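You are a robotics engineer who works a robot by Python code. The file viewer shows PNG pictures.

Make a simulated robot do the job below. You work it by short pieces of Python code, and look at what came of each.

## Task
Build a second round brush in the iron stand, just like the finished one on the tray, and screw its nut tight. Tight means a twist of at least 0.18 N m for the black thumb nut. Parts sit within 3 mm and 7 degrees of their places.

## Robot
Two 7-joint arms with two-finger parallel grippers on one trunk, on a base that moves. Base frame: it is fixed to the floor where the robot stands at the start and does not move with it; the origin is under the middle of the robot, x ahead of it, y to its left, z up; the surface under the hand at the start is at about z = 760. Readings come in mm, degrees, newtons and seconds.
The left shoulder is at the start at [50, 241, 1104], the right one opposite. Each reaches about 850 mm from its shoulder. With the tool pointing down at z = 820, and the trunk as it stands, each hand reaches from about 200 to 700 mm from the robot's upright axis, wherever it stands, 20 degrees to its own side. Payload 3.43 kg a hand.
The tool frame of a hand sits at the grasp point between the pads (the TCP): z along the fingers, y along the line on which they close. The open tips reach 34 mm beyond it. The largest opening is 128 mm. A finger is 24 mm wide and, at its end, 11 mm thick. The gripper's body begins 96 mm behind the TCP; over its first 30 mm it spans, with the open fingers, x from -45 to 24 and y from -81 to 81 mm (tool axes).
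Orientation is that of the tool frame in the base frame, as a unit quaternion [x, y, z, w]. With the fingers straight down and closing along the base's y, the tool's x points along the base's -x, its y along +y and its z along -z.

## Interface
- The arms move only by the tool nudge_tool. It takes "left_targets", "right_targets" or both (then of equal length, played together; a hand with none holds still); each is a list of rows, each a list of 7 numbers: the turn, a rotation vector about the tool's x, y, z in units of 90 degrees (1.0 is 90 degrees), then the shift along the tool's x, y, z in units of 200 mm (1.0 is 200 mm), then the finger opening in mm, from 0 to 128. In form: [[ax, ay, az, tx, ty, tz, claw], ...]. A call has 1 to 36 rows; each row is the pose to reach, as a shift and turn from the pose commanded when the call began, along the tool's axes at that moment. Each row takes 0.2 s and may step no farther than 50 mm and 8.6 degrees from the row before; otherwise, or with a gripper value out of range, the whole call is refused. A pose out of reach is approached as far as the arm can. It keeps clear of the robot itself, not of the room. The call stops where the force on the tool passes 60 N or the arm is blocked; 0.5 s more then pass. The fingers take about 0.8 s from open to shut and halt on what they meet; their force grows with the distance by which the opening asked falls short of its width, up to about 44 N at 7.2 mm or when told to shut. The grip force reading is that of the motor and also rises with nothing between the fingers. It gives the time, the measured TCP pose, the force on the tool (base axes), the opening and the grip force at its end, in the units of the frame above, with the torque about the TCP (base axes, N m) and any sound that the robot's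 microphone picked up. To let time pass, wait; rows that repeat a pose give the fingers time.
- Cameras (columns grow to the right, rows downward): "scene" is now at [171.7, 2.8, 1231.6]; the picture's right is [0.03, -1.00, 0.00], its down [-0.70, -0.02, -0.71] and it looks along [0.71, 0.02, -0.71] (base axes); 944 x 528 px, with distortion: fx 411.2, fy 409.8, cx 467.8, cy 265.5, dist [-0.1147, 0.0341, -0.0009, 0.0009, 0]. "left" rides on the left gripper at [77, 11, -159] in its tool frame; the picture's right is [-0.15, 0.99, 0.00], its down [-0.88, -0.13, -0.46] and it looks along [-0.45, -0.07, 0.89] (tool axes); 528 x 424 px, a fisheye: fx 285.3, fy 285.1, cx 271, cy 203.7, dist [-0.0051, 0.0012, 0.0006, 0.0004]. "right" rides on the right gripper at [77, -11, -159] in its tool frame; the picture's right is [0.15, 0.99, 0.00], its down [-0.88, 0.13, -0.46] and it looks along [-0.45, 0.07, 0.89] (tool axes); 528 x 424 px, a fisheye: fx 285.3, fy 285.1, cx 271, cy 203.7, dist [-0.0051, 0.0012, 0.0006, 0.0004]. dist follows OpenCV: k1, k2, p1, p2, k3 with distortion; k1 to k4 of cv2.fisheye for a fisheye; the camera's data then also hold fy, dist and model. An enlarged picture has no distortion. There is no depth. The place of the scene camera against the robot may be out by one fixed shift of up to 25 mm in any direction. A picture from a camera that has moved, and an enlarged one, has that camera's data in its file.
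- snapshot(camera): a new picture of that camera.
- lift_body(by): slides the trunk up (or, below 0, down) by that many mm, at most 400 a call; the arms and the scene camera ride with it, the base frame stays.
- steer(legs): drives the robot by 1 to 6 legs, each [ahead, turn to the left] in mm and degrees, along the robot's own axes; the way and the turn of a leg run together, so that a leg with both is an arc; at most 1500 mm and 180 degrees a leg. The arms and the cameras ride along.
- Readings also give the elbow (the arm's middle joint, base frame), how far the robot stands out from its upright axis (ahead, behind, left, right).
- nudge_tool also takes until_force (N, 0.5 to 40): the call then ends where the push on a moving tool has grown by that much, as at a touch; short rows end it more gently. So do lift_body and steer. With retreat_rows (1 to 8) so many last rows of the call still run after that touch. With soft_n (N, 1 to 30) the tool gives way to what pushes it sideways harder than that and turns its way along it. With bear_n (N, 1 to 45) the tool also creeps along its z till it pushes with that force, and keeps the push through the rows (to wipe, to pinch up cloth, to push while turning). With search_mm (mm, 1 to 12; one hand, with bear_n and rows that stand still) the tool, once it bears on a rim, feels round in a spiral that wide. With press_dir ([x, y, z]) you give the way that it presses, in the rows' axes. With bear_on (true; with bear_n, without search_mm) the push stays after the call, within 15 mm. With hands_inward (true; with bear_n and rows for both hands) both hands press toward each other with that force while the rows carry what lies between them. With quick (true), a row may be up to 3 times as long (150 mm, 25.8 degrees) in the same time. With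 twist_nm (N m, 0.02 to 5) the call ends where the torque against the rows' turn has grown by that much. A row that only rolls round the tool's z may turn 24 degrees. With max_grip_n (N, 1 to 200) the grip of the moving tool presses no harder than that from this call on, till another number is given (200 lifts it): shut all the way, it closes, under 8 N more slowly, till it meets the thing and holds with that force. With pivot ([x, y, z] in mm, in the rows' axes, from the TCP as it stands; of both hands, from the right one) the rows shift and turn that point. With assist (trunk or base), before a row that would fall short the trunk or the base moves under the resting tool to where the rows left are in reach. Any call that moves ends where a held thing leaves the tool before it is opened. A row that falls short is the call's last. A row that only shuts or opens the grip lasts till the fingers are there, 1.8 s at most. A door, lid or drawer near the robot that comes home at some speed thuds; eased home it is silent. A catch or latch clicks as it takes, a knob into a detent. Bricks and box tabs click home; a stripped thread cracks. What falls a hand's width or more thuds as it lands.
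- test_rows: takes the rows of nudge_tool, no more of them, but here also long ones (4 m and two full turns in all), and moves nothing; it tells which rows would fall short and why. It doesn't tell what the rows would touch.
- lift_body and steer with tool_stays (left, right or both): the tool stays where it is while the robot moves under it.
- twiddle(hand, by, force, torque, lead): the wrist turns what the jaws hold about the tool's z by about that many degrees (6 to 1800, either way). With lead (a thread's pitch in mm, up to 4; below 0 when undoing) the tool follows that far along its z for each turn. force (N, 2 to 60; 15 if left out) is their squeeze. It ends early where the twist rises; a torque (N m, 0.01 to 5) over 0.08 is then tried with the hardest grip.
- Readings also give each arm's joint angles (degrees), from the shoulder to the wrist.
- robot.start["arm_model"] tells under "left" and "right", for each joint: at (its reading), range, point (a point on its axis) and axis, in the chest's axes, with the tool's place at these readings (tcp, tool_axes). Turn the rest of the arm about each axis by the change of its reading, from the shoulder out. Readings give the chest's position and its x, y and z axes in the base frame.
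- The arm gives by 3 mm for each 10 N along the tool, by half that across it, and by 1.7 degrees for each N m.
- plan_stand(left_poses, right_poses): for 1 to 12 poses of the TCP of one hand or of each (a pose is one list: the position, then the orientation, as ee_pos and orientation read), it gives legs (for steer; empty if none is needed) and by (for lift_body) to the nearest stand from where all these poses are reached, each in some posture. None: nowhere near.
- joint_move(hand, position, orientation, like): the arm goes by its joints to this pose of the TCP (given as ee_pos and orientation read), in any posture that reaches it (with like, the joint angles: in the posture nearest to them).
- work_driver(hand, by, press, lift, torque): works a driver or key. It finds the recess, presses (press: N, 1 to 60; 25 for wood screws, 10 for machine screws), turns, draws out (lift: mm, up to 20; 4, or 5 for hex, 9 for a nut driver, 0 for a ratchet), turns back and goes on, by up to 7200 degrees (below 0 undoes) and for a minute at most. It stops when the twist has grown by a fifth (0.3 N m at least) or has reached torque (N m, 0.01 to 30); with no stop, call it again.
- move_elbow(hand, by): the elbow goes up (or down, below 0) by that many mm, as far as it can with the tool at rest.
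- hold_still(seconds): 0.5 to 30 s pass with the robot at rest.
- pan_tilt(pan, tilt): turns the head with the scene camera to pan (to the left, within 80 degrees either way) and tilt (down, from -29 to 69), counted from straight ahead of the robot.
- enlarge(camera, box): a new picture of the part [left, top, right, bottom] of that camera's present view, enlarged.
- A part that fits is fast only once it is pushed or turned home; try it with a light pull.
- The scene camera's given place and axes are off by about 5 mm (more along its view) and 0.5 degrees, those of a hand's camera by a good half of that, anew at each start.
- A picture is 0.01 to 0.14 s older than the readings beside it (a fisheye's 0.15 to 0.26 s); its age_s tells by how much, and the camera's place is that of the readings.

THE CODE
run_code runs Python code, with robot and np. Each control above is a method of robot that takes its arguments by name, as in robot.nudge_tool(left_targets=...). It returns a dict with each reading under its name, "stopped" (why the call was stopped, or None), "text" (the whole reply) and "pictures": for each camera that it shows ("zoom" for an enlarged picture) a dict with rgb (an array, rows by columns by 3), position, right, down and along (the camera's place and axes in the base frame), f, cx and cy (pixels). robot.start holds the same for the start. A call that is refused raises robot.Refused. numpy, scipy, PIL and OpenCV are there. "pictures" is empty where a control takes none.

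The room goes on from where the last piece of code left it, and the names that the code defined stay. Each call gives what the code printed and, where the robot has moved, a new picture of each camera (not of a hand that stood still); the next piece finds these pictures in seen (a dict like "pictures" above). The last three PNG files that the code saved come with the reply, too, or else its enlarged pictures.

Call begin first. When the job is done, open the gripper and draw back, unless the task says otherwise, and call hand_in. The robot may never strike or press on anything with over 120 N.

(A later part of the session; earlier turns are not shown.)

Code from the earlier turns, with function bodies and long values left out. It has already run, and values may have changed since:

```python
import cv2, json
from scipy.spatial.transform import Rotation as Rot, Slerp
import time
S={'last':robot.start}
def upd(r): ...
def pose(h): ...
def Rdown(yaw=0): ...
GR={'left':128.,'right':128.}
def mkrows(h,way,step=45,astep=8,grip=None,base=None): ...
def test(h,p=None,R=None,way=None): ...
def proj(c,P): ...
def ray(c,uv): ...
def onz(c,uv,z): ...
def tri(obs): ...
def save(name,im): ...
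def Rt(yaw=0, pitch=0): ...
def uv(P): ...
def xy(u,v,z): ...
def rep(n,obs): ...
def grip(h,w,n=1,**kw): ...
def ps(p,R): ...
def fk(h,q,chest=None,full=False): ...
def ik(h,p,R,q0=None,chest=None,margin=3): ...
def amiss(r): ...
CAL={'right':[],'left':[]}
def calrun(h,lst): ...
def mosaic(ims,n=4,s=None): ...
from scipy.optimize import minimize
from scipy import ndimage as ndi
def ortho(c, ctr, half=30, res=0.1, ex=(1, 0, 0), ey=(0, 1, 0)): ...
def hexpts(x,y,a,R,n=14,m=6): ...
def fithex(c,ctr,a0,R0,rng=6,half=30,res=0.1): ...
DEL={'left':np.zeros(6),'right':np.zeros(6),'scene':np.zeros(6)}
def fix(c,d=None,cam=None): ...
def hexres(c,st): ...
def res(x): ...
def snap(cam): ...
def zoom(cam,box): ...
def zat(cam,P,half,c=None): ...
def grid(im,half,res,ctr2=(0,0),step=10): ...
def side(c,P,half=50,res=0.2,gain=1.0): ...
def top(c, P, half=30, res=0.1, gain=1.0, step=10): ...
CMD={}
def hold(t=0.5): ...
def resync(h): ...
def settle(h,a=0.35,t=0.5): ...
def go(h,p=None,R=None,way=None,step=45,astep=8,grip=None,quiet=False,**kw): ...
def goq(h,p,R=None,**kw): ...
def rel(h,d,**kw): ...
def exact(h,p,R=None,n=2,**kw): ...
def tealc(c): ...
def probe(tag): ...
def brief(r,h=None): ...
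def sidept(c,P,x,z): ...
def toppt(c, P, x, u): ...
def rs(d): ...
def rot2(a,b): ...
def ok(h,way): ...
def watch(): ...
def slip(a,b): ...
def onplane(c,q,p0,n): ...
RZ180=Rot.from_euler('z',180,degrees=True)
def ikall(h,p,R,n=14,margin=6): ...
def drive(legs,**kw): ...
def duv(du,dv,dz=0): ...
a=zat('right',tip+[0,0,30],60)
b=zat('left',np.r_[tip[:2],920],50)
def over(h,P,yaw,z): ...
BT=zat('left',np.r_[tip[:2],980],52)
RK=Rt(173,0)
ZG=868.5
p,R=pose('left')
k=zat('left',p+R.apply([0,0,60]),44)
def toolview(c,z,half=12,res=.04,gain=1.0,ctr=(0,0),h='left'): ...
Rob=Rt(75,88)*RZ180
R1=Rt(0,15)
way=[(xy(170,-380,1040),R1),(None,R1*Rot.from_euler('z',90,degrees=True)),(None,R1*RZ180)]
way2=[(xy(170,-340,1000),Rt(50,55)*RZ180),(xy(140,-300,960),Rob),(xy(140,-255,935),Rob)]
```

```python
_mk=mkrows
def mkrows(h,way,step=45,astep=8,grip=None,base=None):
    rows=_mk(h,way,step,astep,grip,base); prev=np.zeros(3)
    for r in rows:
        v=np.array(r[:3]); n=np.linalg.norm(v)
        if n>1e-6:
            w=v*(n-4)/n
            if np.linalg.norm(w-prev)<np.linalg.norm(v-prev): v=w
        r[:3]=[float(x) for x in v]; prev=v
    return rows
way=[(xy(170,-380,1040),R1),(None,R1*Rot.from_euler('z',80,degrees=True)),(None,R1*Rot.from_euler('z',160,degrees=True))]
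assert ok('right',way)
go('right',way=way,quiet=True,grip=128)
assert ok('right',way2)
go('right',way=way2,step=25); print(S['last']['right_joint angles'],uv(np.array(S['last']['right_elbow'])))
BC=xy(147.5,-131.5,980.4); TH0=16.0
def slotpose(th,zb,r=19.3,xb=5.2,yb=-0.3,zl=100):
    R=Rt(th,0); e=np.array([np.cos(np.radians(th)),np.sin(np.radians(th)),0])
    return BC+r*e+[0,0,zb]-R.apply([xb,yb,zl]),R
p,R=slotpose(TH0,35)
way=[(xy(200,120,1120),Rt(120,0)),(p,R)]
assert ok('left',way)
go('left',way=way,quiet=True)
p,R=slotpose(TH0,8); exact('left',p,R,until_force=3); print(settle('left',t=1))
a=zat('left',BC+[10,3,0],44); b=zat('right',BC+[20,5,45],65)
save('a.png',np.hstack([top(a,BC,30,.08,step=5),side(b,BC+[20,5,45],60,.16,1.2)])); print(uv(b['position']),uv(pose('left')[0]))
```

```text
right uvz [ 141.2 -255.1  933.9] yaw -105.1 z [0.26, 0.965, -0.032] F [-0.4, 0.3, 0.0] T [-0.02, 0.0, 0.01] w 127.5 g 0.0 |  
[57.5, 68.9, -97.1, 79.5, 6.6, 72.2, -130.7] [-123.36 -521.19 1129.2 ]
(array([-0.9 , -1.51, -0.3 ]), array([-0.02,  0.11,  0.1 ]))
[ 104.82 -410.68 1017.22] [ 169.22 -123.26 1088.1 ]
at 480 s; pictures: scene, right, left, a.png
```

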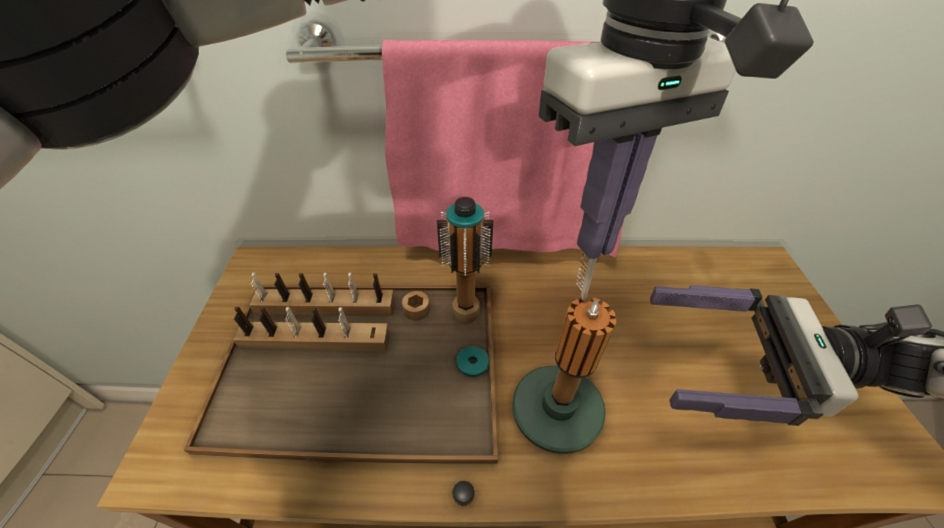

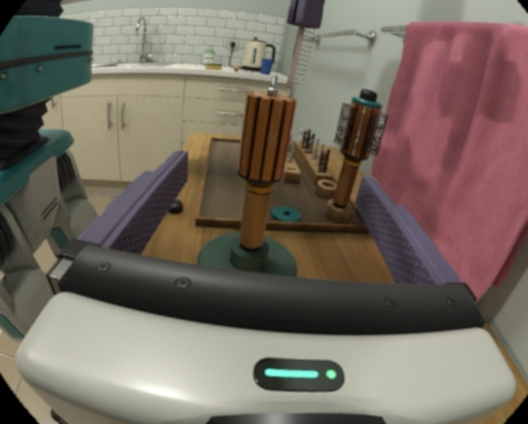

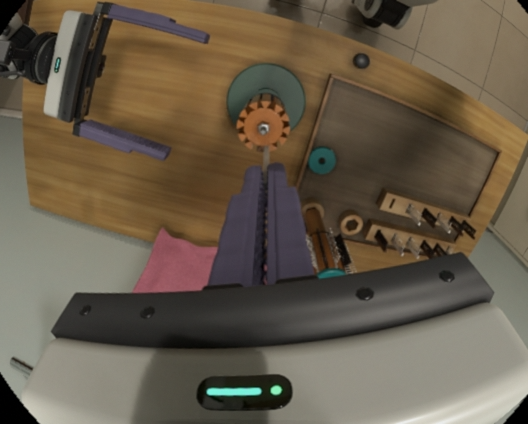

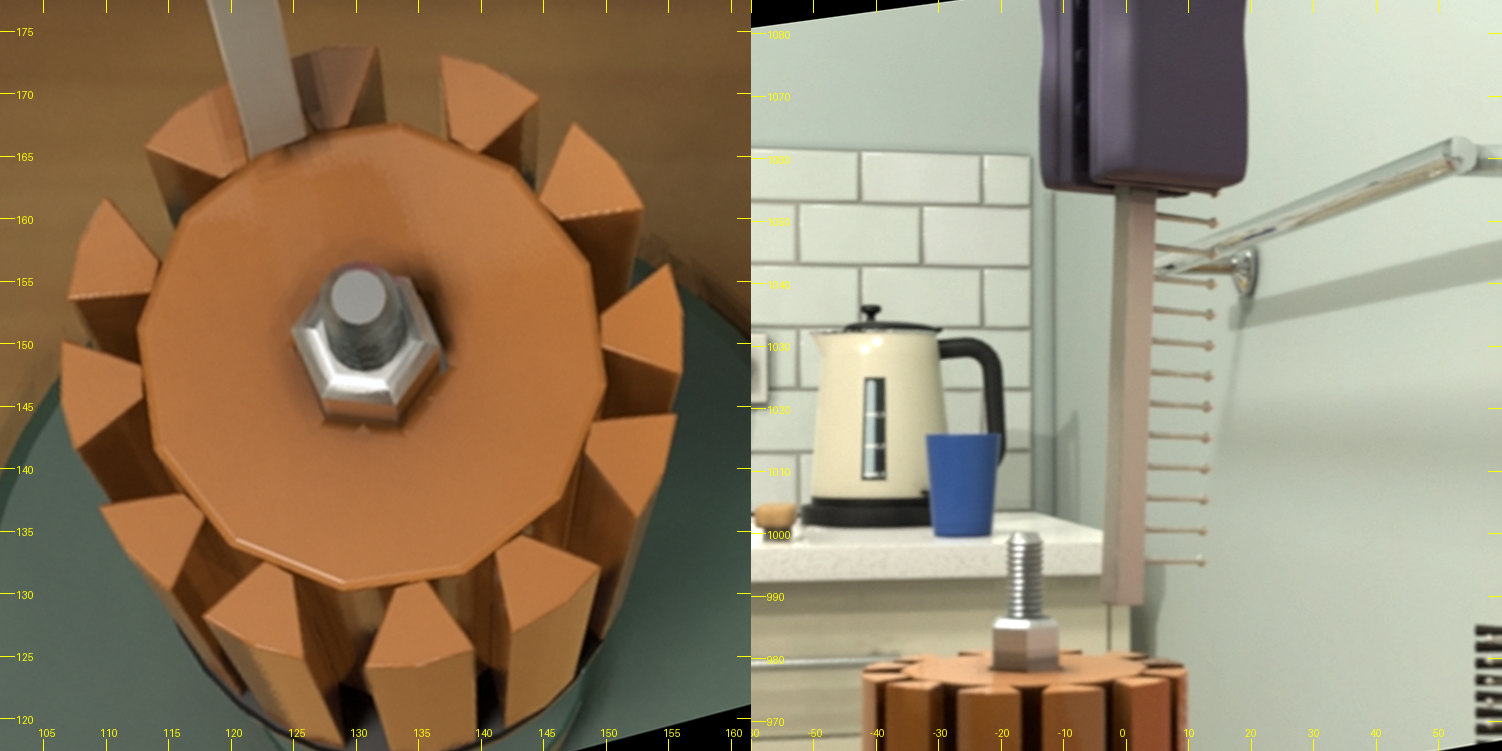

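```python
def pj(c,P):
    D=np.asarray(P)-c['position']; w=D@c['along']
    return np.stack([c['f']*(D@c['right'])/w+c['cx'],c['f']*(D@c['down'])/w+c['cy']],-1)
def grads(c,s):
    key='G%g'%s
    if key not in c:
        L=np.log(c['rgb'].astype('f4')+10); ch=[L.mean(2),1.5*(L[...,0]-L[...,2]),1.5*(L[...,1]-.5*(L[...,0]+L[...,2]))]
        c[key]=[(ndi.gaussian_filter(k,s,order=(0,1)),ndi.gaussian_filter(k,s,order=(1,0))) for k in ch]
    return c[key]
def segscore(c,A,B,s,n=8,m=.12):
    a,b=pj(c,A),pj(c,B); t=np.linspace(m,1-m,n)[None,:,None]; Q=a[:,None]+(b-a)[:,None]*t
    d=b-a; d/=np.linalg.norm(d,axis=1)[:,None]; N=np.stack([d[:,1],-d[:,0]],1); co=[Q[...,1].ravel(),Q[...,0].ravel()]
    g=[(ndi.map_coordinates(gx,co,order=1).reshape(Q.shape[:2])*N[:,:1]+ndi.map_coordinates(gy,co,order=1).reshape(Q.shape[:2])*N[:,1:]).mean(1) for gx,gy in grads(c,s)]
    return np.sqrt(np.sum(np.square(g),0))
def _bm():
    A=[];B=[]
    def rt(k,r,t): a=np.radians(30*k); return [r*np.cos(a)-t*np.sin(a),r*np.sin(a)+t*np.cos(a)]
    for k in range(12):
        wo,wi=((3.3,5.9),(4.85,7.75))[k%2]
        for sg in (1,-1):
            A.append(rt(k,24.8,sg*wo/2));B.append(rt(k,18.4,sg*(wi-.15)/2))
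            A.append(rt(k,24.8,sg*wo/2));B.append(rt(k+sg*(.47 if k%2==0 else .53),25.0,0))
    return np.array(A),np.array(B)
BMA,BMB=_bm()
def barsegs(x,z,sc=1.0):
    a=np.radians(x[2]); M=sc*np.array([[np.cos(a),np.sin(a)],[-np.sin(a),np.cos(a)]])
    return [np.c_[P@M+x[:2],np.full(len(P),z)] for P in (BMA,BMB)]
def nm(f,x,st,tol=.01):
    x=np.array(x,float); return minimize(f,x,method='Nelder-Mead',options=dict(initial_simplex=np.vstack([x,x+np.diag(st)]),xatol=tol,fatol=1e-7)).x
def fitbar(c,x0,z,coarse=3,arange=6):
    f=lambda x,s:-np.sqrt(segscore(c,*barsegs(x,z,x[3] if len(x)>3 else 1),s)).mean()
    x=np.array(x0[:3],float)
    if coarse:
        g=np.arange(-coarse,coarse+.1,.75)
        x=min((x+[i,j,k] for i in g for j in g for k in np.arange(-arange,arange+.1,2)),key=lambda x:f(x,3))
    x=nm(lambda x:f(x,3),x,[.3,.3,.8]); x=nm(lambda x:f(x,1.2),np.r_[x,1],[.15,.15,.4,.005],.004)
    return x,-f(x,1.2)
ZL=100.
def stripsegs(c,x,w):
    p,R=c['hand']['left']; M=R.as_matrix(); b=np.array([x[0],x[1],ZL]); t=np.array([3.,0,22]); u=b+(t-b)*.25; y=np.array([0,w/2,0])
    T=lambda P:p+np.array(P)@M.T
    return T([b-y,b+y,b-y]),T([u-y,u+y,b+y])
def fitstrip(c,w,x0=(4.5,0),rx=6,ry=2.5):
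    f=lambda x,s:-np.sqrt(segscore(c,*stripsegs(c,x,w),s,n=10)).sum()
    x=min((np.array(x0)+[i,j] for i in np.arange(-rx,rx+.01,.25) for j in np.arange(-ry,ry+.01,.25)),key=lambda x:f(x,1.5))
    x=nm(lambda x:f(x,1.0),x,[.1,.1]); return x,segscore(c,*stripsegs(c,x,w),1.0,n=10)
def overlay(c,segs,k=2):
    im=cv2.resize(c['rgb'],None,fx=k,fy=k,interpolation=cv2.INTER_CUBIC)
    for (A,B),col in segs:
        for a,b in zip(pj(c,A),pj(c,B)):
            cv2.line(im,tuple(np.round(((a+.5)*k-.5)*16).astype(int).tolist()),tuple(np.round(((b+.5)*k-.5)*16).astype(int).tolist()),col,1,cv2.LINE_AA,4)
    return im
ZB=978.5; BC[2]=ZB
t0=time.time(); xb,scb=fitbar(a,np.r_[BC[:2],16],ZB); xs,scs=fitstrip(a,4.6); print(xb,scb,xs,scs,time.time()-t0)
print(fitstrip(k,4.6)); print(fitbar(BT,np.r_[BC[:2],16],ZB))
save('a.png',overlay(a,[(barsegs(xb,ZB,xb[3]),(0,255,0)),(stripsegs(a,xs,4.6),(255,0,255))]))
```

```text
[ 510.45 -194.79   16.09    1.01] 0.40665153433112877 [5.32 1.37] [0.24 0.24 0.3 ] 1.3101208209991455
(array([10.49,  2.77]), array([0.15, 0.16, 0.28]))
(array([ 508.3 , -194.97,   15.52,    1.02]), np.float64(0.4512069978995276))
at 480 s; pictures: a.png
```

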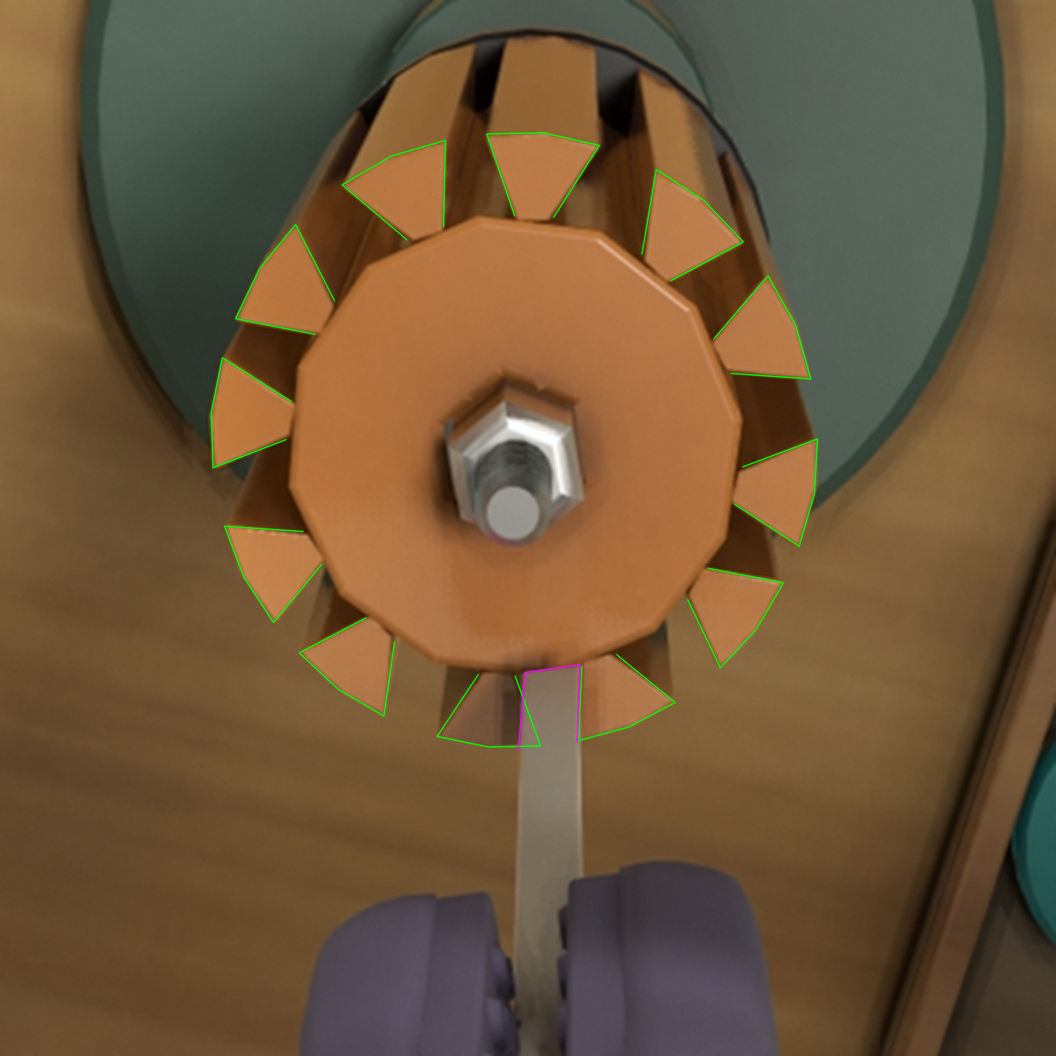

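```python
NOM={}
for h in CAL:
    Rs=[];ts=[]
    for c in CAL[h]:
        p,R=c['hand'][h]; M=Rot.from_matrix(np.stack([c['right'],c['down'],c['along']],1)); Rs.append((R.inv()*M).as_quat()); ts.append(R.inv().apply(c['position']-p))
    NOM[h]=(np.mean(ts,0),Rot.from_quat(Rs).mean()); print(h,NOM[h][0],np.std(ts,0))
def camtool(c):
    h=c['cam']
    if h=='scene': return c
    r=c['raw']; M=Rot.from_matrix(np.stack([r['right'],r['down'],r['along']],1)); R=M*NOM[h][1].inv()
    c['hand']=dict(c['hand']); c['hand'][h]=(r['position']-R.apply(NOM[h][0]),R); return c
for h in ('left','right'): DEL[h]=DEL[h]+np.r_[0,0,0,NOM[h][1].inv().apply([0,0,2.0])]
_z=zoom
def zoom(cam,box): return camtool(_z(cam,box))
def refix(c):
    c=camtool(fix(c)); return c
k=refix(k); a=refix(a)
print(fitstrip(k,4.6,(5,0),1.5,2),fitstrip(a,4.6))
SBOX=[222,97,310,185]
def measure(kk,w,xs0=None,bar0=None,coarse=3,show=None):
    c=zoom('left',SBOX); p,R=c['hand']['left']
    xb,scb=fitbar(c,BAR['x'] if bar0 is None else bar0,ZB,coarse,6 if coarse else 0)
    xs,scs=fitstrip(c,w,*(((4.5,0),6,2.5) if xs0 is None else (xs0,1.0,1.0)))
    E=p+R.apply([xs[0],xs[1],ZL]); th=np.radians(xb[2]+30*kk); e=np.array([np.cos(th),np.sin(th)]); t=np.array([-e[1],e[0]])
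    d=(E[:2]-xb[:2])/xb[3]; o=dict(r=d@e,t=d@t,z=E[2]-ZB,e=np.r_[e,0],tv=np.r_[t,0],xs=xs,xb=xb,c=c,scb=scb,scs=scs,th=np.degrees(th))
    if show: save(show,overlay(c,[(barsegs(xb,ZB,xb[3]),(0,255,0)),(stripsegs(c,xs,w),(255,0,255))]))
    return o
def pm(o): print('  r %.2f t %.2f z %.2f'%(o['r'],o['t'],o['z']),'xs',o['xs'],'bar',o['xb'],'sc %.2f'%o['scb'],o['scs'])
BAR={'x':np.r_[BC[:2],16.]}
o=measure(0,4.6); pm(o)
rel('left',(19.5-o['r'])*o['e']-o['t']*o['tv']+[0,0,2.5-o['z']],quiet=True)
for i in range(8):
    hold(.5); o=measure(0,4.6,o['xs'],o['xb'],1.5); pm(o)
```

```text
right [  77.09  -11.4  -159.1 ] [1.04 0.82 0.89]
left [  76.99   11.52 -159.03] [1.1  0.9  0.64]
(array([6.86, 0.04]), array([0.07, 0.07, 0.19])) (array([6.82, 0.05]), array([0.25, 0.26, 0.3 ]))
  r 15.36 t 0.76 z 10.59 xs [6.77 0.1 ] bar [ 510.05 -194.77   16.09    1.  ] sc 0.41 [0.25 0.29 0.31]
  r 20.02 t 0.08 z 1.97 xs [6.77 0.11] bar [ 510.41 -195.09   16.05    1.  ] sc 0.40 [0.21 0.24 0.13]
  r 20.11 t 0.14 z 1.97 xs [6.77 0.11] bar [ 510.34 -195.15   16.05    1.  ] sc 0.40 [0.2  0.22 0.14]
  r 20.04 t 0.14 z 1.97 xs [6.77 0.11] bar [ 510.39 -195.14   16.07    1.  ] sc 0.40 [0.21 0.22 0.14]
  r 20.04 t 0.13 z 1.86 xs [6.77 0.11] bar [ 510.38 -195.12   16.06    1.  ] sc 0.41 [0.21 0.23 0.14]
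  r 20.03 t 0.14 z 1.97 xs [6.77 0.11] bar [ 510.4  -195.12   16.05    1.  ] sc 0.41 [0.2  0.23 0.14]
  r 20.04 t 0.13 z 1.97 xs [6.77 0.11] bar [ 510.39 -195.13   16.06    1.  ] sc 0.40 [0.2  0.23 0.14]
  r 20.04 t 0.13 z 1.97 xs [6.77 0.11] bar [ 510.39 -195.14   16.06    1.  ] sc 0.40 [0.2  0.23 0.14]
  r 20.04 t 0.13 z 1.97 xs [6.77 0.11] bar [ 510.39 -195.13   16.07    1.  ] sc 0.40 [0.21 0.23 0.14]
at 485 s; pictures: scene, left, 723_zoom.png, 725_zoom.png, 727_zoom.png
```

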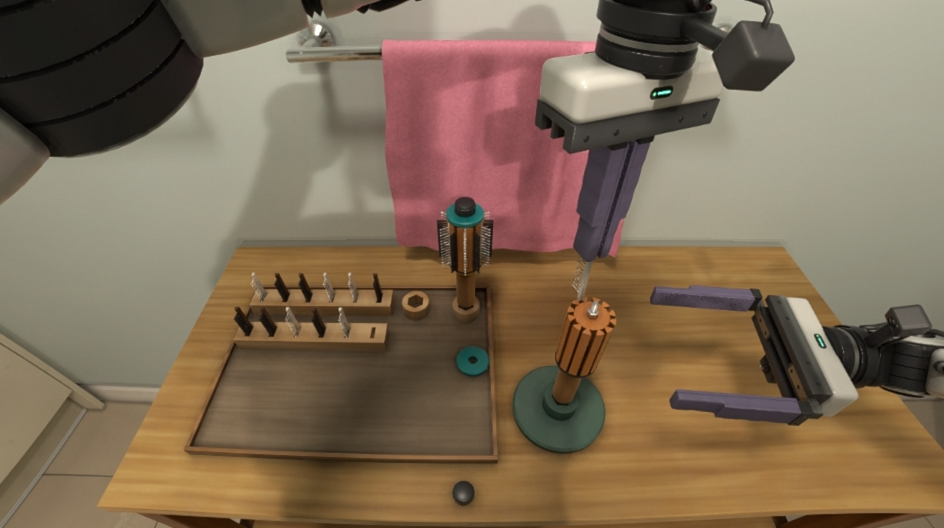

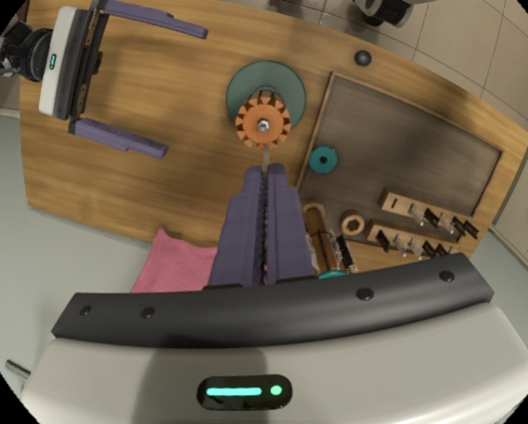

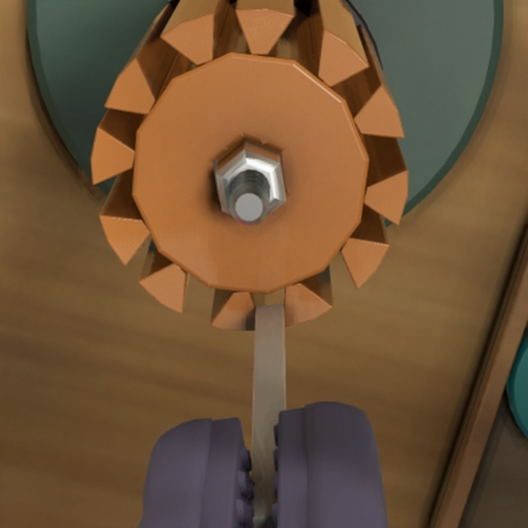

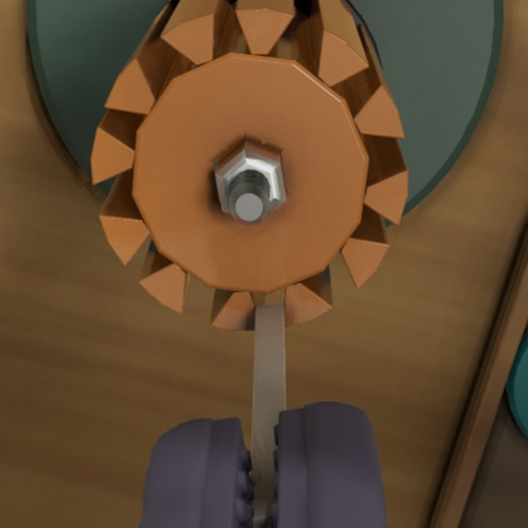

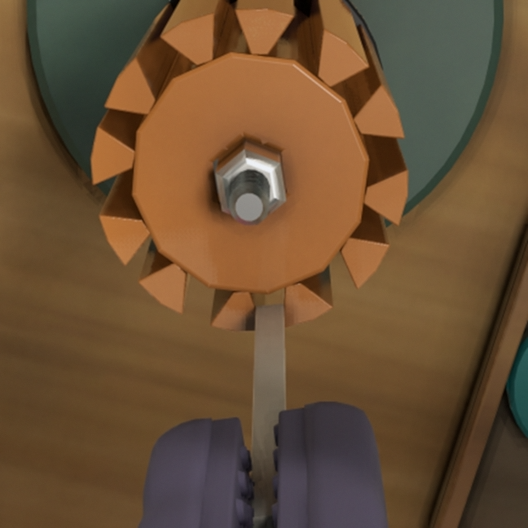

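```python
def unlean(xs,xtop=3.8):
    p,R=CMD['left']; E=p+R.apply([xs[0],xs[1],ZL]); d=R.apply([xs[0]-xtop,0,78.]); R2=rot2(d,[0,0,-1])*R
    return E-R2.apply([xs[0],xs[1],ZL]),R2
def aim(kk,w,o,zt=2.0,rt=19.5,n=6):
    for i in range(n):
        if i and abs(o['t'])<.22 and abs(o['r']-rt)<.45 and o['z']<zt+1.2: break
        g=1.0 if i==0 else .8
        rel('left',g*((rt-o['r'])*o['e']-o['t']*o['tv'])+[0,0,zt-o['z']],quiet=True,until_force=2.5); hold(.6)
        o=measure(kk,w,o['xs'],o['xb'],1.5); print('   aim r %.2f t %.2f z %.2f'%(o['r'],o['t'],o['z']))
    return o
goq('left',*unlean(o['xs'])); hold(.6); o=measure(0,4.6,o['xs'],o['xb'],3); pm(o)
o=aim(0,4.6,o)
r=rel('left',[0,0,-7],step=1,until_force=2.5); hold(.5)
c=zoom('left',SBOX); b=zat('right',BC+[20,5,20],44)
save('a.png',np.hstack([c['rgb'][:501],side(b,BC+[20,5,20],35,.14,1.2)]))
```

```text
r 20.20 t 0.09 z 1.76 xs [6.72 0.09] bar [ 509.28 -195.08   16.12    1.  ] sc 0.39 [0.17 0.2  0.13]
   aim r 19.46 t 0.55 z 2.91
   aim r 19.05 t -0.35 z 1.59
   aim r 19.18 t -0.32 z 1.69
   aim r 20.58 t 0.21 z 1.52
   aim r 19.36 t 0.60 z 3.64
   aim r 18.97 t 0.18 z 2.40
left uvz [ 170.6 -122.4 1072. ] yaw 16.1 z [0.036, 0.015, -0.999] F [0.3, -0.1, 0.4] T [-0.02, 0.02, 0.01] w 3.6 g 27.4 |
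at 494 s; pictures: scene, left, a.png
```

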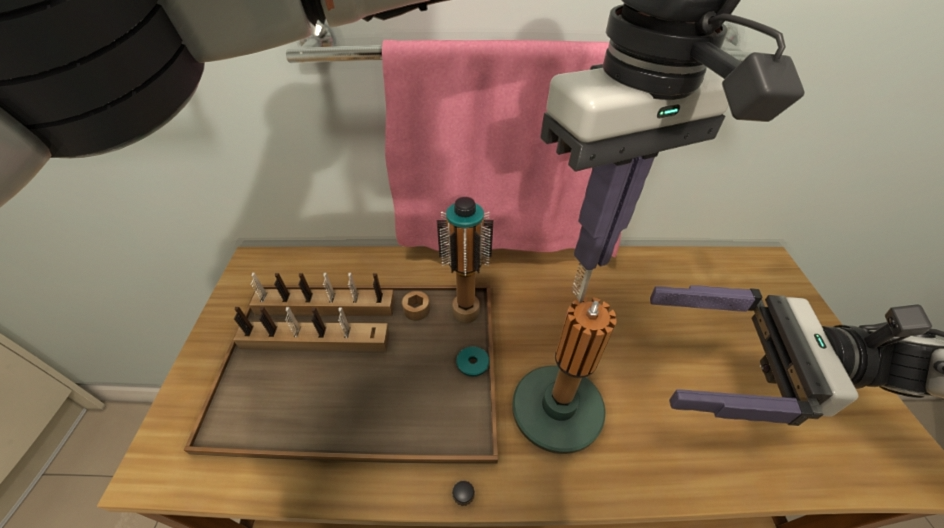

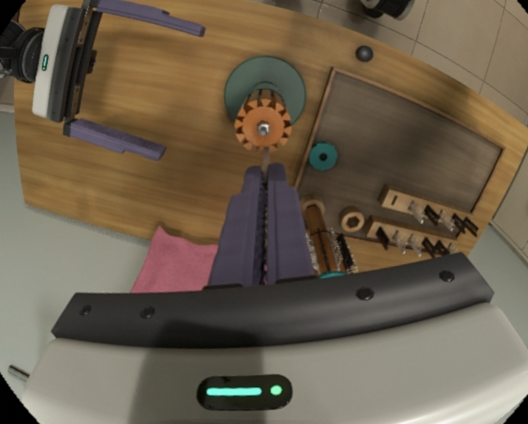

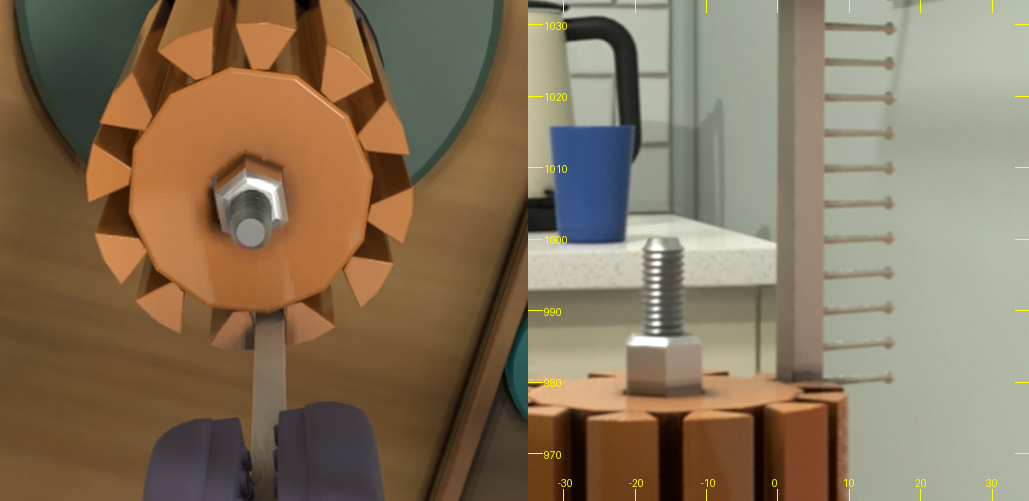

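```python
r=go('left',np.r_[CMD['left'][0][:2],1014.5],step=3,until_force=4)
if not r['stopped']:
    grip('left',16); rel('left',[0,0,45],quiet=True); hold(.6)
c=zat('left',BC,48); b=zat('right',BC+[20,5,-30],60)
save('a.png',np.hstack([top(c,BC,30,.1,step=5),side(b,BC+[0,0,-35],60,.2,1.2)]))
```

```text
left uvz [ 170.  -123.4 1013.9] yaw 16.1 z [0.035, 0.011, -0.999] F [-0.6, 0.6, 0.6] T [-0.01, -0.02, -0.02] w 3.6 g 27.6 |  
left uvz [ 169.9 -123.4 1013.7] yaw 16.1 z [0.035, 0.013, -0.999] F [-0.04, -0.09, -0.11] T [0.02, 0.02, -0.01] w 16.5 g 0.1 |
at 501 s; pictures: scene, left, a.png
```

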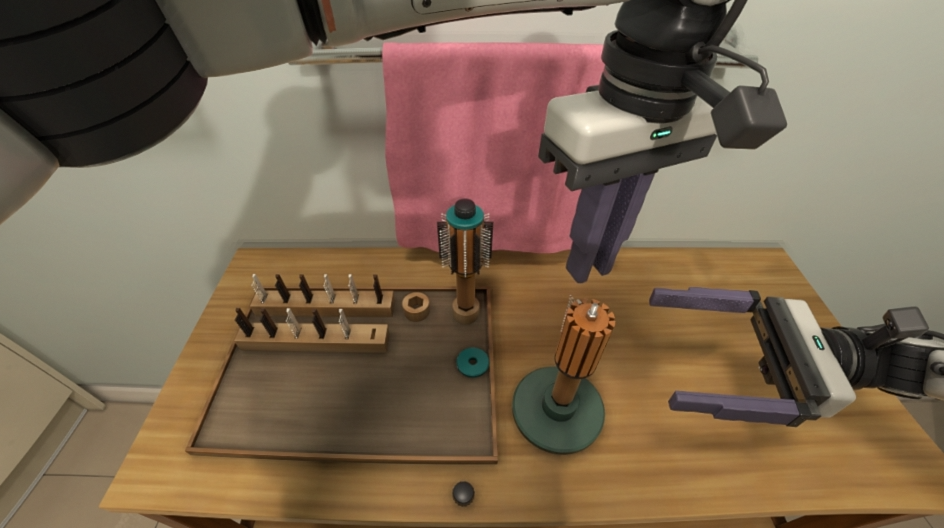

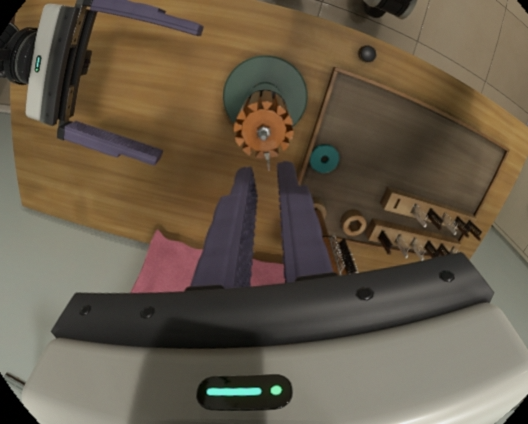

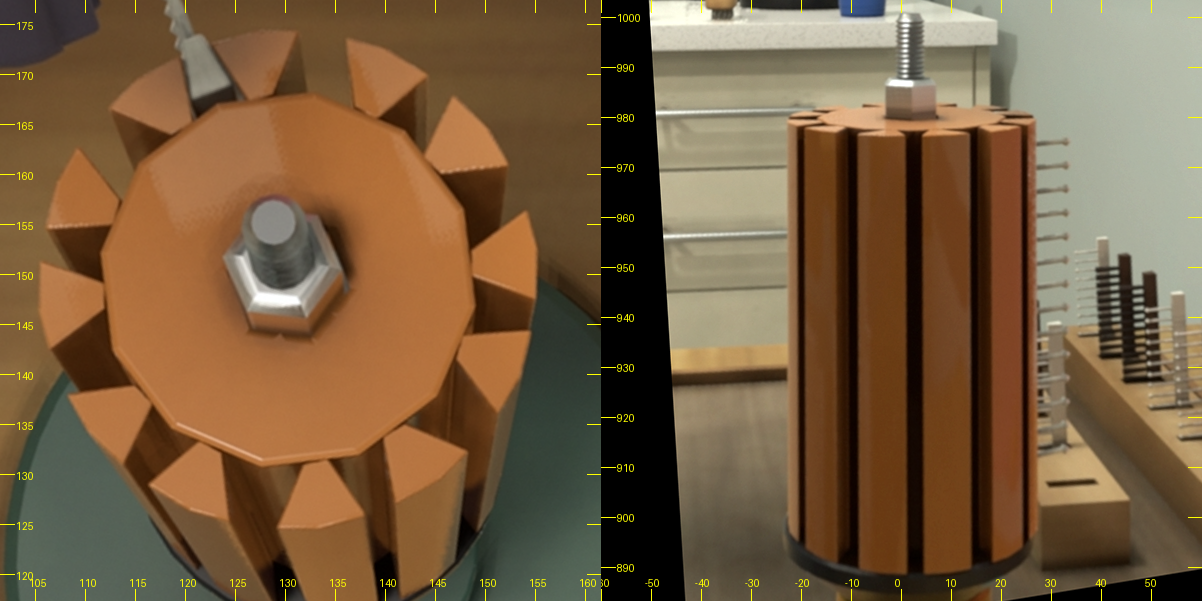

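```python
WID={'W':4.6,'B':6.3}
def topsegs(x,w,z=847.5):
    q=uv(np.r_[x[:2],0]); wf=w-2.45
    C=np.array([xy(q[0]+3,q[1]+w/2,z),xy(q[0]+3,q[1]-w/2,z),xy(q[0]-3,q[1]-wf/2,z),xy(q[0]-3,q[1]+wf/2,z)])
    return C,np.roll(C,-1,0)
def fittop(c,P,w,rng=3.5):
    f=lambda x,s:-np.sqrt(segscore(c,*topsegs(x,w),s)).sum()
    x=min((P[:2]+[i,j] for i in np.arange(-rng,rng+.01,.25) for j in np.arange(-rng,rng+.01,.25)),key=lambda x:f(x,1.3))
    x=nm(lambda x:f(x,1.0),x,[.1,.1]); return x,segscore(c,*topsegs(x,w),1.0)
def yawnow(h='left'):
    M=CMD[h][1].as_matrix(); return np.degrees(np.arctan2(M[1,1],M[0,1]))-90
YAW={'left':16.}
def travel(pts):
    # pts: (position, unwrapped yaw); splits into calls of less than 150 degrees
    way=[];acc=0;p0=CMD['left'][0];y0=YAW['left']
    segs=[]
    for p,y in pts:
        n=max(1,int(np.ceil(abs(y-y0)/70)))
        for i in range(1,n+1): segs.append((p0+(np.array(p)-p0)*i/n,y0+(y-y0)*i/n,abs(y-y0)/n))
        p0,y0=np.array(p),y
    chunks=[[]]
    for p,y,d in segs:
        if acc+d>150: chunks.append([]); acc=0
        chunks[-1].append((p,y)); acc+=d
    for ch in chunks:
        way=[(p,Rt(y,0)) for p,y in ch]
        assert ok('left',way),'reach'
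        r=go('left',way=way,quiet=True); assert not r['stopped'] and not amiss(r)
        YAW['left']=ch[-1][1]
THUMB=[]
def pick(u,v,col):
    w=WID[col]; P=xy(u,v,847.5); GR['left']=20.
    p=CMD['left'][0]; pts=[]
    if uv(p)[1]<60: pts=[(np.r_[p[:2],max(p[2],1075)],YAW['left']),(xy(170,110,1075),(YAW['left']+173)/2)]
    travel(pts+[(xy(min(u,240),max(v,150),980),173),(xy(u,v,915),173)])
    settle('left',t=.8)
    c=zat('left',P,44); x,sc=fittop(c,P,w); print('top at',uv(np.r_[x,0])[:2],sc)
    im=overlay(c,[(topsegs(x,w),(0,255,0))],1); q=pj(c,P).astype(int); THUMB.append(cv2.resize(im[max(0,q[1]-90):q[1]+90,max(0,q[0]-90):q[0]+90],(300,300)))
    r=exact('left',np.r_[x,ZG],RK,step=8,until_force=3); assert not r['stopped']
    e,_=settle('left'); pp=pose('left')[0]; xtop=3+float(RK.inv().apply(np.r_[x,0]-np.r_[pp[:2],0])[0])
    upd(robot.nudge_tool(left_targets=[[0,0,0,0,0,0,0]]*2,max_grip_n=25)); GR['left']=0.
    print('   grip',S['last']['left_width'],S['last']['left_grip_force'],'z',pp[2],'xtop %.1f'%xtop)
    r=rel('left',[0,0,32],step=4,until_force=5,quiet=True); assert not r['stopped']
    assert w-2.6<S['last']['left_width']<w+1
    return xtop
def bring(kk,col,xtop):
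    w=WID[col]; th=BAR['x'][2]+30*kk; q=uv(CMD['left'][0])
    BC[:2]=BAR['x'][:2]
    p,R=slotpose(th,38,xb=5,yb=0)
    travel([(xy(q[0],q[1],955),173),(xy(230,max(q[1]-40,150),1010),173),(xy(175,110,1120),(173+th)/2),(p,th)])
    p,R=slotpose(th,9,xb=5,yb=0); r=goq('left',p,R,until_force=3); assert not r['stopped']
    settle('left',t=.8)
    o=measure(kk,w); pm(o)
    p,R=unlean(o['xs'],xtop); goq('left',p+(19.5-o['r'])*o['e']-o['t']*o['tv']+[0,0,5-o['z']],R,until_force=3); hold(.6)
    o=measure(kk,w,o['xs'],o['xb'],3); pm(o)
    THUMB.append(cv2.resize(overlay(o['c'],[(barsegs(o['xb'],ZB,o['xb'][3]),(0,255,0)),(stripsegs(o['c'],o['xs'],w),(255,0,255))],1)[20:420,60:460],(300,300),interpolation=cv2.INTER_AREA))
    return o
def aim(kk,w,o,zt=2.0,rt=19.5,n=7):
    for i in range(n):
        if abs(o['t'])<.3 and abs(o['r']-rt)<.55 and 0.3<o['z']<zt+1.5: break
        rel('left',.75*((rt-o['r'])*o['e']-o['t']*o['tv']+[0,0,zt-o['z']]),quiet=True,until_force=2.5); hold(.6)
        o=measure(kk,w,o['xs'],o['xb'],1.5)
    print('   aimed in %d: r %.2f t %.2f z %.2f'%(i,o['r'],o['t'],o['z']),o['xs'],o['xb'])
    return o
def insert(kk,col,o,tries=5):
    w=WID[col]
    for t in range(tries):
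        o=aim(kk,w,o); BAR['x']=o['xb'][:3].copy()
        pc,Rc=CMD['left']
        r=rel('left',[0,0,-8-o['z']],step=1,until_force=2.5,quiet=True)
        if not r['stopped']: break
        hold(.5); o2=measure(kk,w,o['xs'],o['xb'],1.5); print('   touched'); pm(o2)
        if o2['z']<-2.5: return False
        rel('left',[0,0,3],quiet=True); hold(.6); o=measure(kk,w,o['xs'],o['xb'],3)
    else: return False
    r=go('left',np.r_[CMD['left'][0][:2],1014.5],step=3,until_force=4,quiet=True)
    if r['stopped']: return False
    upd(robot.nudge_tool(left_targets=[[0,0,0,0,0,0,18]])); GR['left']=18.
    rel('left',[0,0,55],quiet=True); hold(.6)
    c=zat('left',BC,48); THUMB.append(top(c,BC,30,.2,step=10)[:300,:300])
    return True
def strip(u,v,col,kk):
    assert (kk%2==0)==(col=='W')
    print('strip',u,v,col,kk); xt=pick(u,v,col); o=bring(kk,col,xt); S['o']=o
    return insert(kk,col,o)
for kk in (-3,-2,8,9):
    p,R=slotpose(16+30*kk,0); q0=np.array(S['last']['left_joint angles']); q0[6]+=30*kk
    print(kk,[np.r_[ik('left',p+[0,0,dz],R,q0)].round(0) for dz in (10,-65)])
THUMB=[]
try: print(strip(261,222.3,'B',1))
finally: save('a.png',mosaic(THUMB,3))
```

```text
-3 [array([  99.,  -17.,  -77.,   58.,  -90.,  102., -169.,   12.]), array([  93.,  -16.,  -86.,   60.,  -90.,   94., -169.,    8.])]
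-2 [array([ 106.,  -18.,  -90.,   51.,  -75.,   96., -147.,    0.]), array([  99.,  -17.,  -95.,   56.,  -79.,   89., -145.,    0.])]
8 [array([107., -18., -89.,  55., -74.,  96., 157.,   0.]), array([100., -17., -94.,  60., -78.,  88., 159.,   0.])]
9 [array([ 128.,  -20., -124.,   58.,  -30.,   75.,  169.,   19.]), array([ 121.,  -20., -127.,   62.,  -34.,   66.,  169.,   25.])]
strip 261 222.3 B 1
top at [259.56 223.56] [0.23 0.2  0.03 0.2 ]
   grip 5.7 26.9 z 867.5 xtop 3.5
  r 16.16 t 0.04 z 11.53 xs [7.3  0.31] bar [ 510.48 -195.4    14.85    1.  ] sc 0.40 [0.08 0.23 0.3 ]
  r 19.38 t -0.42 z 5.48 xs [7.3  0.21] bar [ 510.82 -195.56   14.94    1.  ] sc 0.38 [0.17 0.18 0.35]
   aimed in 2: r 19.55 t 0.02 z 1.88 [7.27 0.17] [ 510.9  -194.38   15.02    1.  ]
True
at 534 s; pictures: scene, left, a.png
```

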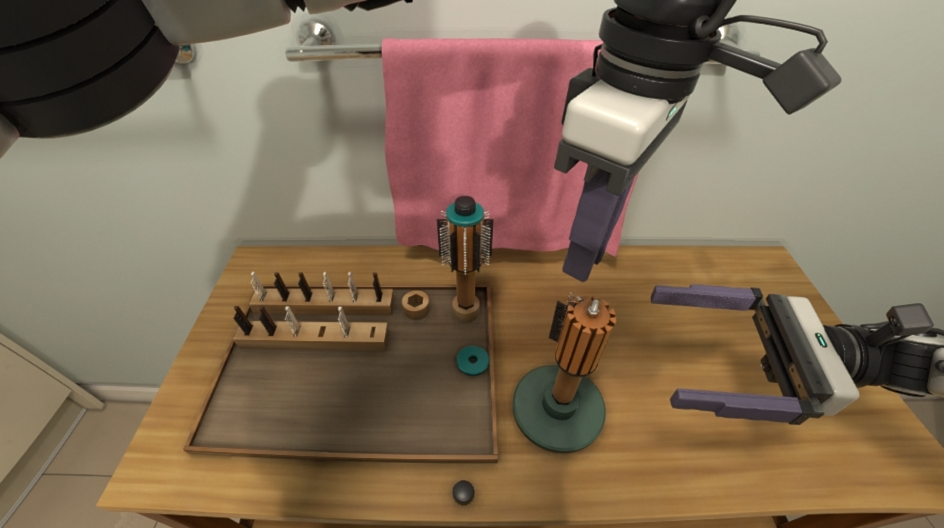

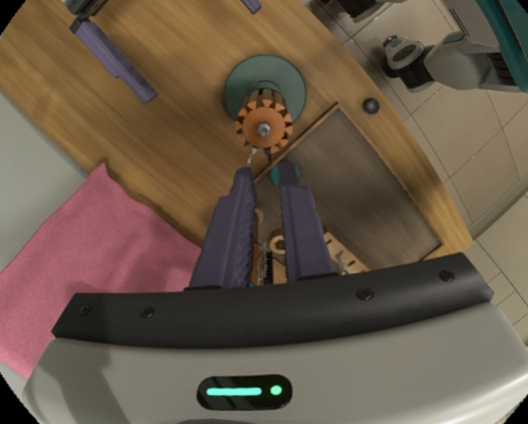

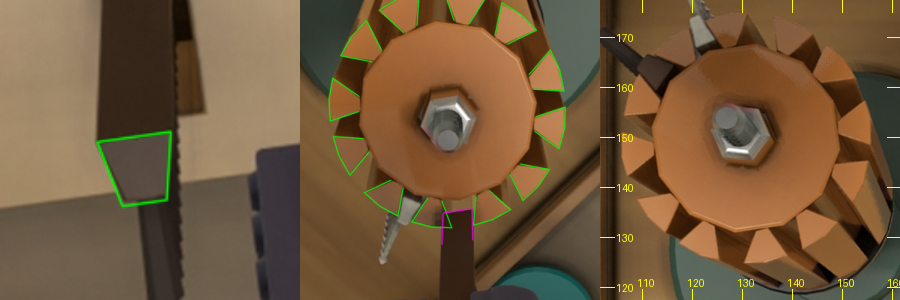

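```python
THUMB=[]
try:
    for a_ in [(260.5,182.5,'W',2),(260.5,302.8,'B',3)]:
        res_=strip(*a_); print(res_)
        if not res_: break
finally: save('a.png',mosaic(THUMB,3))
```

```text
strip 260.5 182.5 W 2
top at [261.66 183.37] [0.08 0.11 0.07 0.11]
   grip 3.3 27.3 z 867.5 xtop 2.6
  r 18.68 t -1.30 z 9.46 xs [5.61 0.14] bar [ 509.49 -194.15   16.32    1.  ] sc 0.41 [0.27 0.24 0.18]
  r 19.32 t 0.29 z 5.54 xs [5.65 0.07] bar [ 509.99 -194.57   16.37    1.  ] sc 0.40 [0.21 0.08 0.22]
   aimed in 6: r 19.88 t 0.11 z 0.74 [5.6  0.04] [ 509.36 -195.54   16.33    1.  ]
True
strip 260.5 302.8 B 3
top at [260.28 302.1 ] [0.24 0.24 0.03 0.1 ]
   grip 5.5 26.6 z 868.6 xtop 2.8
  r 15.10 t 2.58 z 11.79 xs [7.93 0.06] bar [ 509.32 -194.43   16.1     1.  ] sc 0.43 [0.15 0.4  0.25]
  r 20.16 t -0.80 z 4.45 xs [ 7.1  -0.04] bar [ 510.34 -193.92   16.03    1.  ] sc 0.46 [0.21 0.33 0.24]
   aimed in 4: r 19.52 t 0.19 z 2.00 [7.11 0.1 ] [ 510.25 -194.51   16.08    1.  ]
True
at 603 s; pictures: scene, left, a.png
```

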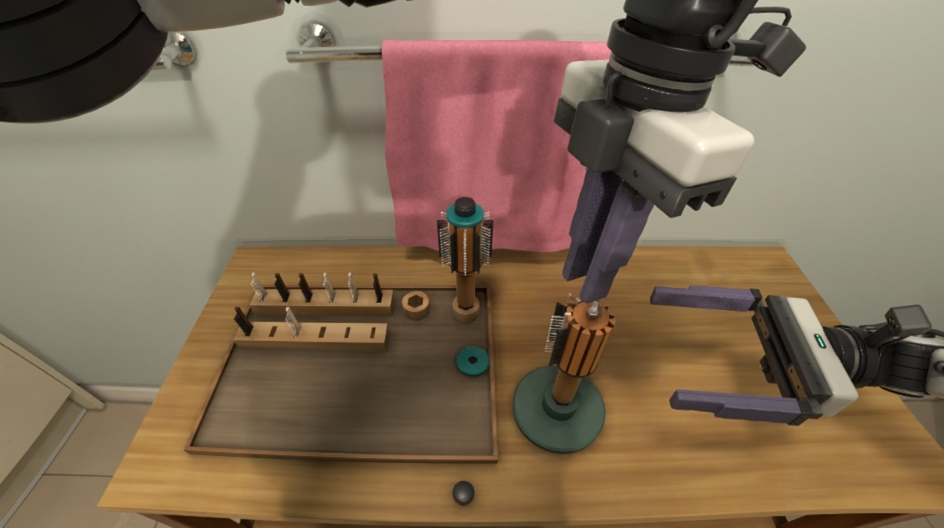

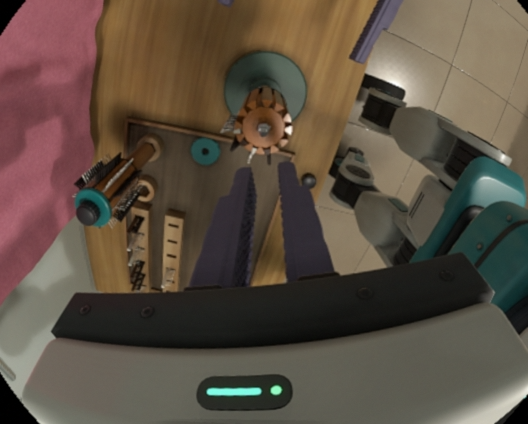

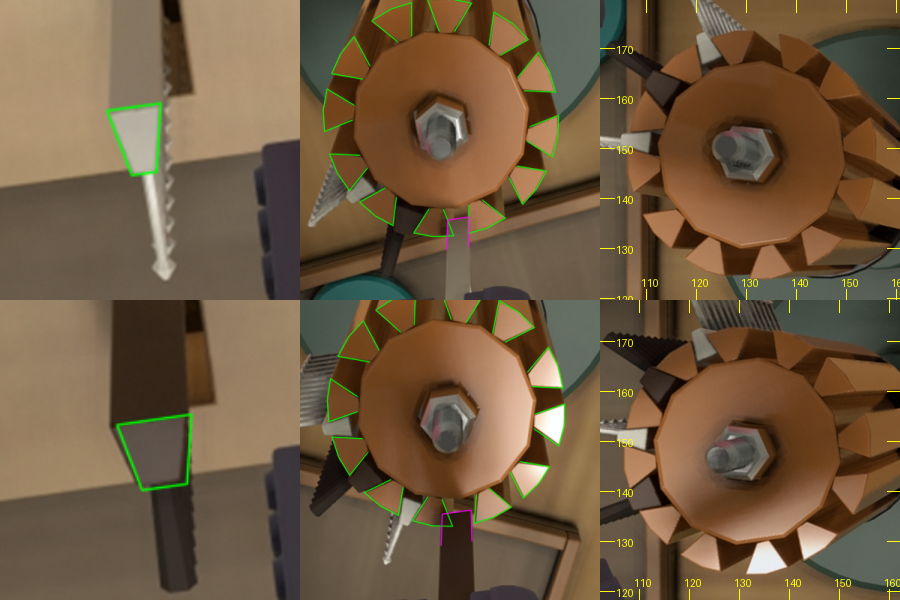

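```python
THUMB=[]
try:
    for a_ in [(260.5,262.7,'W',4),(260.5,342.8,'B',5)]:
        res_=strip(*a_); print(res_)
        if not res_: break
finally: save('a.png',mosaic(THUMB,3))
```

```text
strip 260.5 262.7 W 4
top at [260.53 262.71] [0.08 0.07 0.08 0.14]
   grip 3.2 27.5 z 868.5 xtop 2.3
  r 15.43 t 1.28 z 9.60 xs [7.88 0.06] bar [ 508.91 -194.21   16.26    1.  ] sc 0.45 [0.08 0.18 0.15]
  r 18.18 t 0.59 z 5.83 xs [9.73 0.6 ] bar [ 508.89 -193.     16.33    1.01] sc 0.47 [0.12 0.24 0.  ]
   aimed in 6: r 17.49 t 0.86 z 1.09 [16.98  4.36] [ 510.34 -193.64   16.16    1.  ]
True
strip 260.5 342.8 B 5
top at [260.68 343.53] [0.23 0.21 0.04 0.18]
   grip 5.3 26.9 z 869.5 xtop 3.0
  r 16.41 t -0.34 z 10.31 xs [7.49 0.25] bar [ 509.39 -193.76   15.93    1.  ] sc 0.43 [0.37 0.22 0.32]
  r 20.02 t -0.09 z 3.61 xs [7.49 0.2 ] bar [ 509.22 -194.93   15.76    1.  ] sc 0.43 [0.32 0.14 0.35]
   aimed in 2: r 19.13 t -0.27 z 1.46 [7.5  0.16] [ 508.85 -195.15   15.73    1.  ]
True
at 669 s; pictures: scene, left, a.png
```

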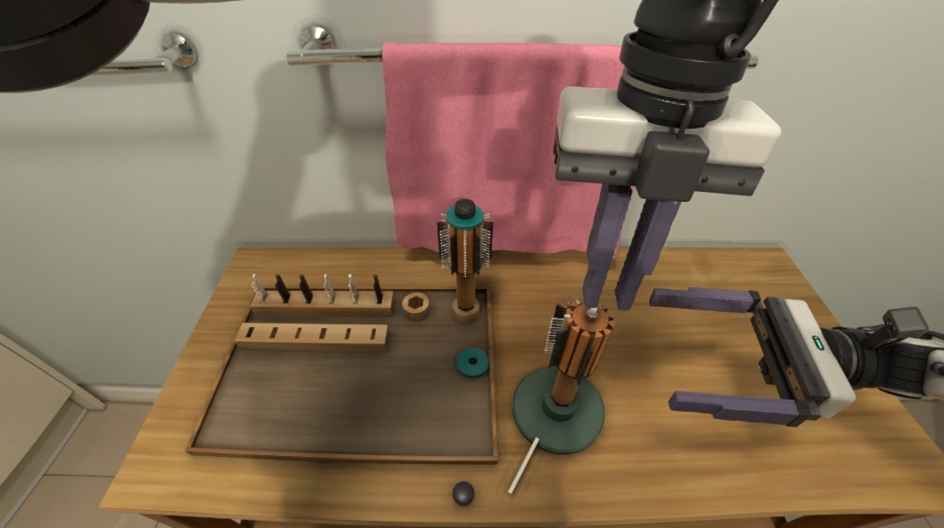

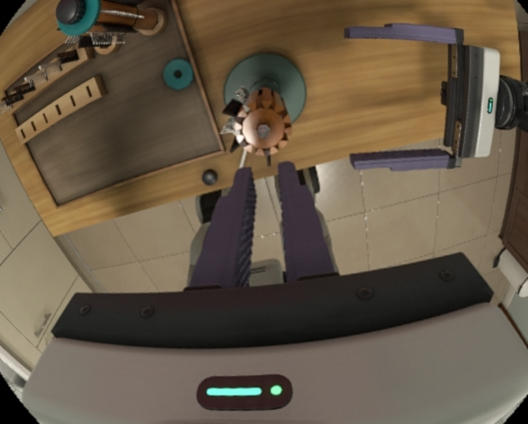

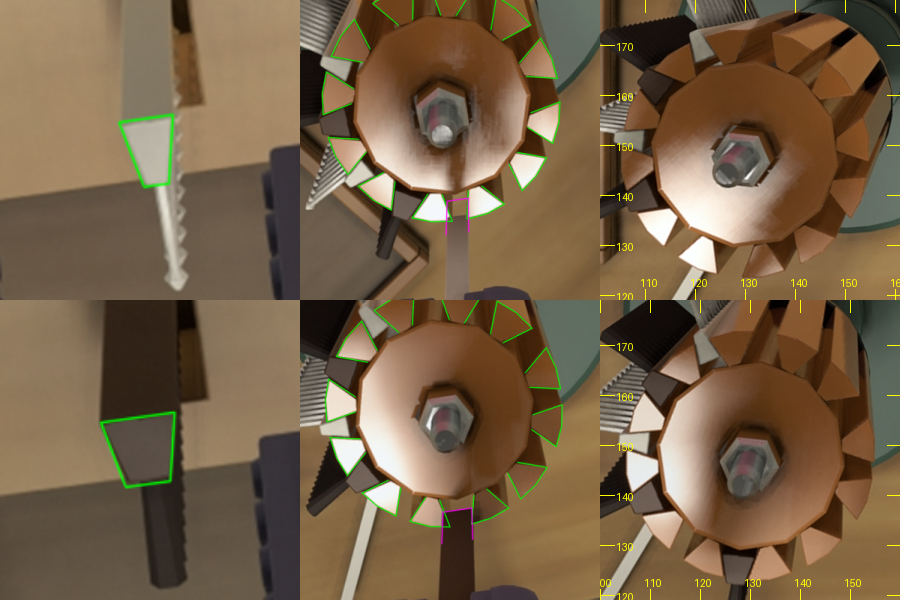

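```python
s1=zoom('scene',[460,420,600,510]); save('b.png',s1['rgb'])
Q=[onz(s1,q,765) for q in []]
sc=snap('scene'); A_=onz(sc,(537,439),772); B_=onz(sc,(511,492),765); print(uv(A_),uv(B_))
fm=(A_+B_)/2
f1=zat('left',fm,44); f2=zat('right',fm,44)
save('a.png',np.hstack([top(f1,np.r_[fm[:2],765],55,.2),f2['rgb'][:551].repeat(1,0) if False else cv2.resize(f2['rgb'],(551,551))]))
```

```text
[103.63 -96.89 772.  ] [ 37.61 -58.05 765.  ]
at 669 s; pictures: b.png, a.png
```

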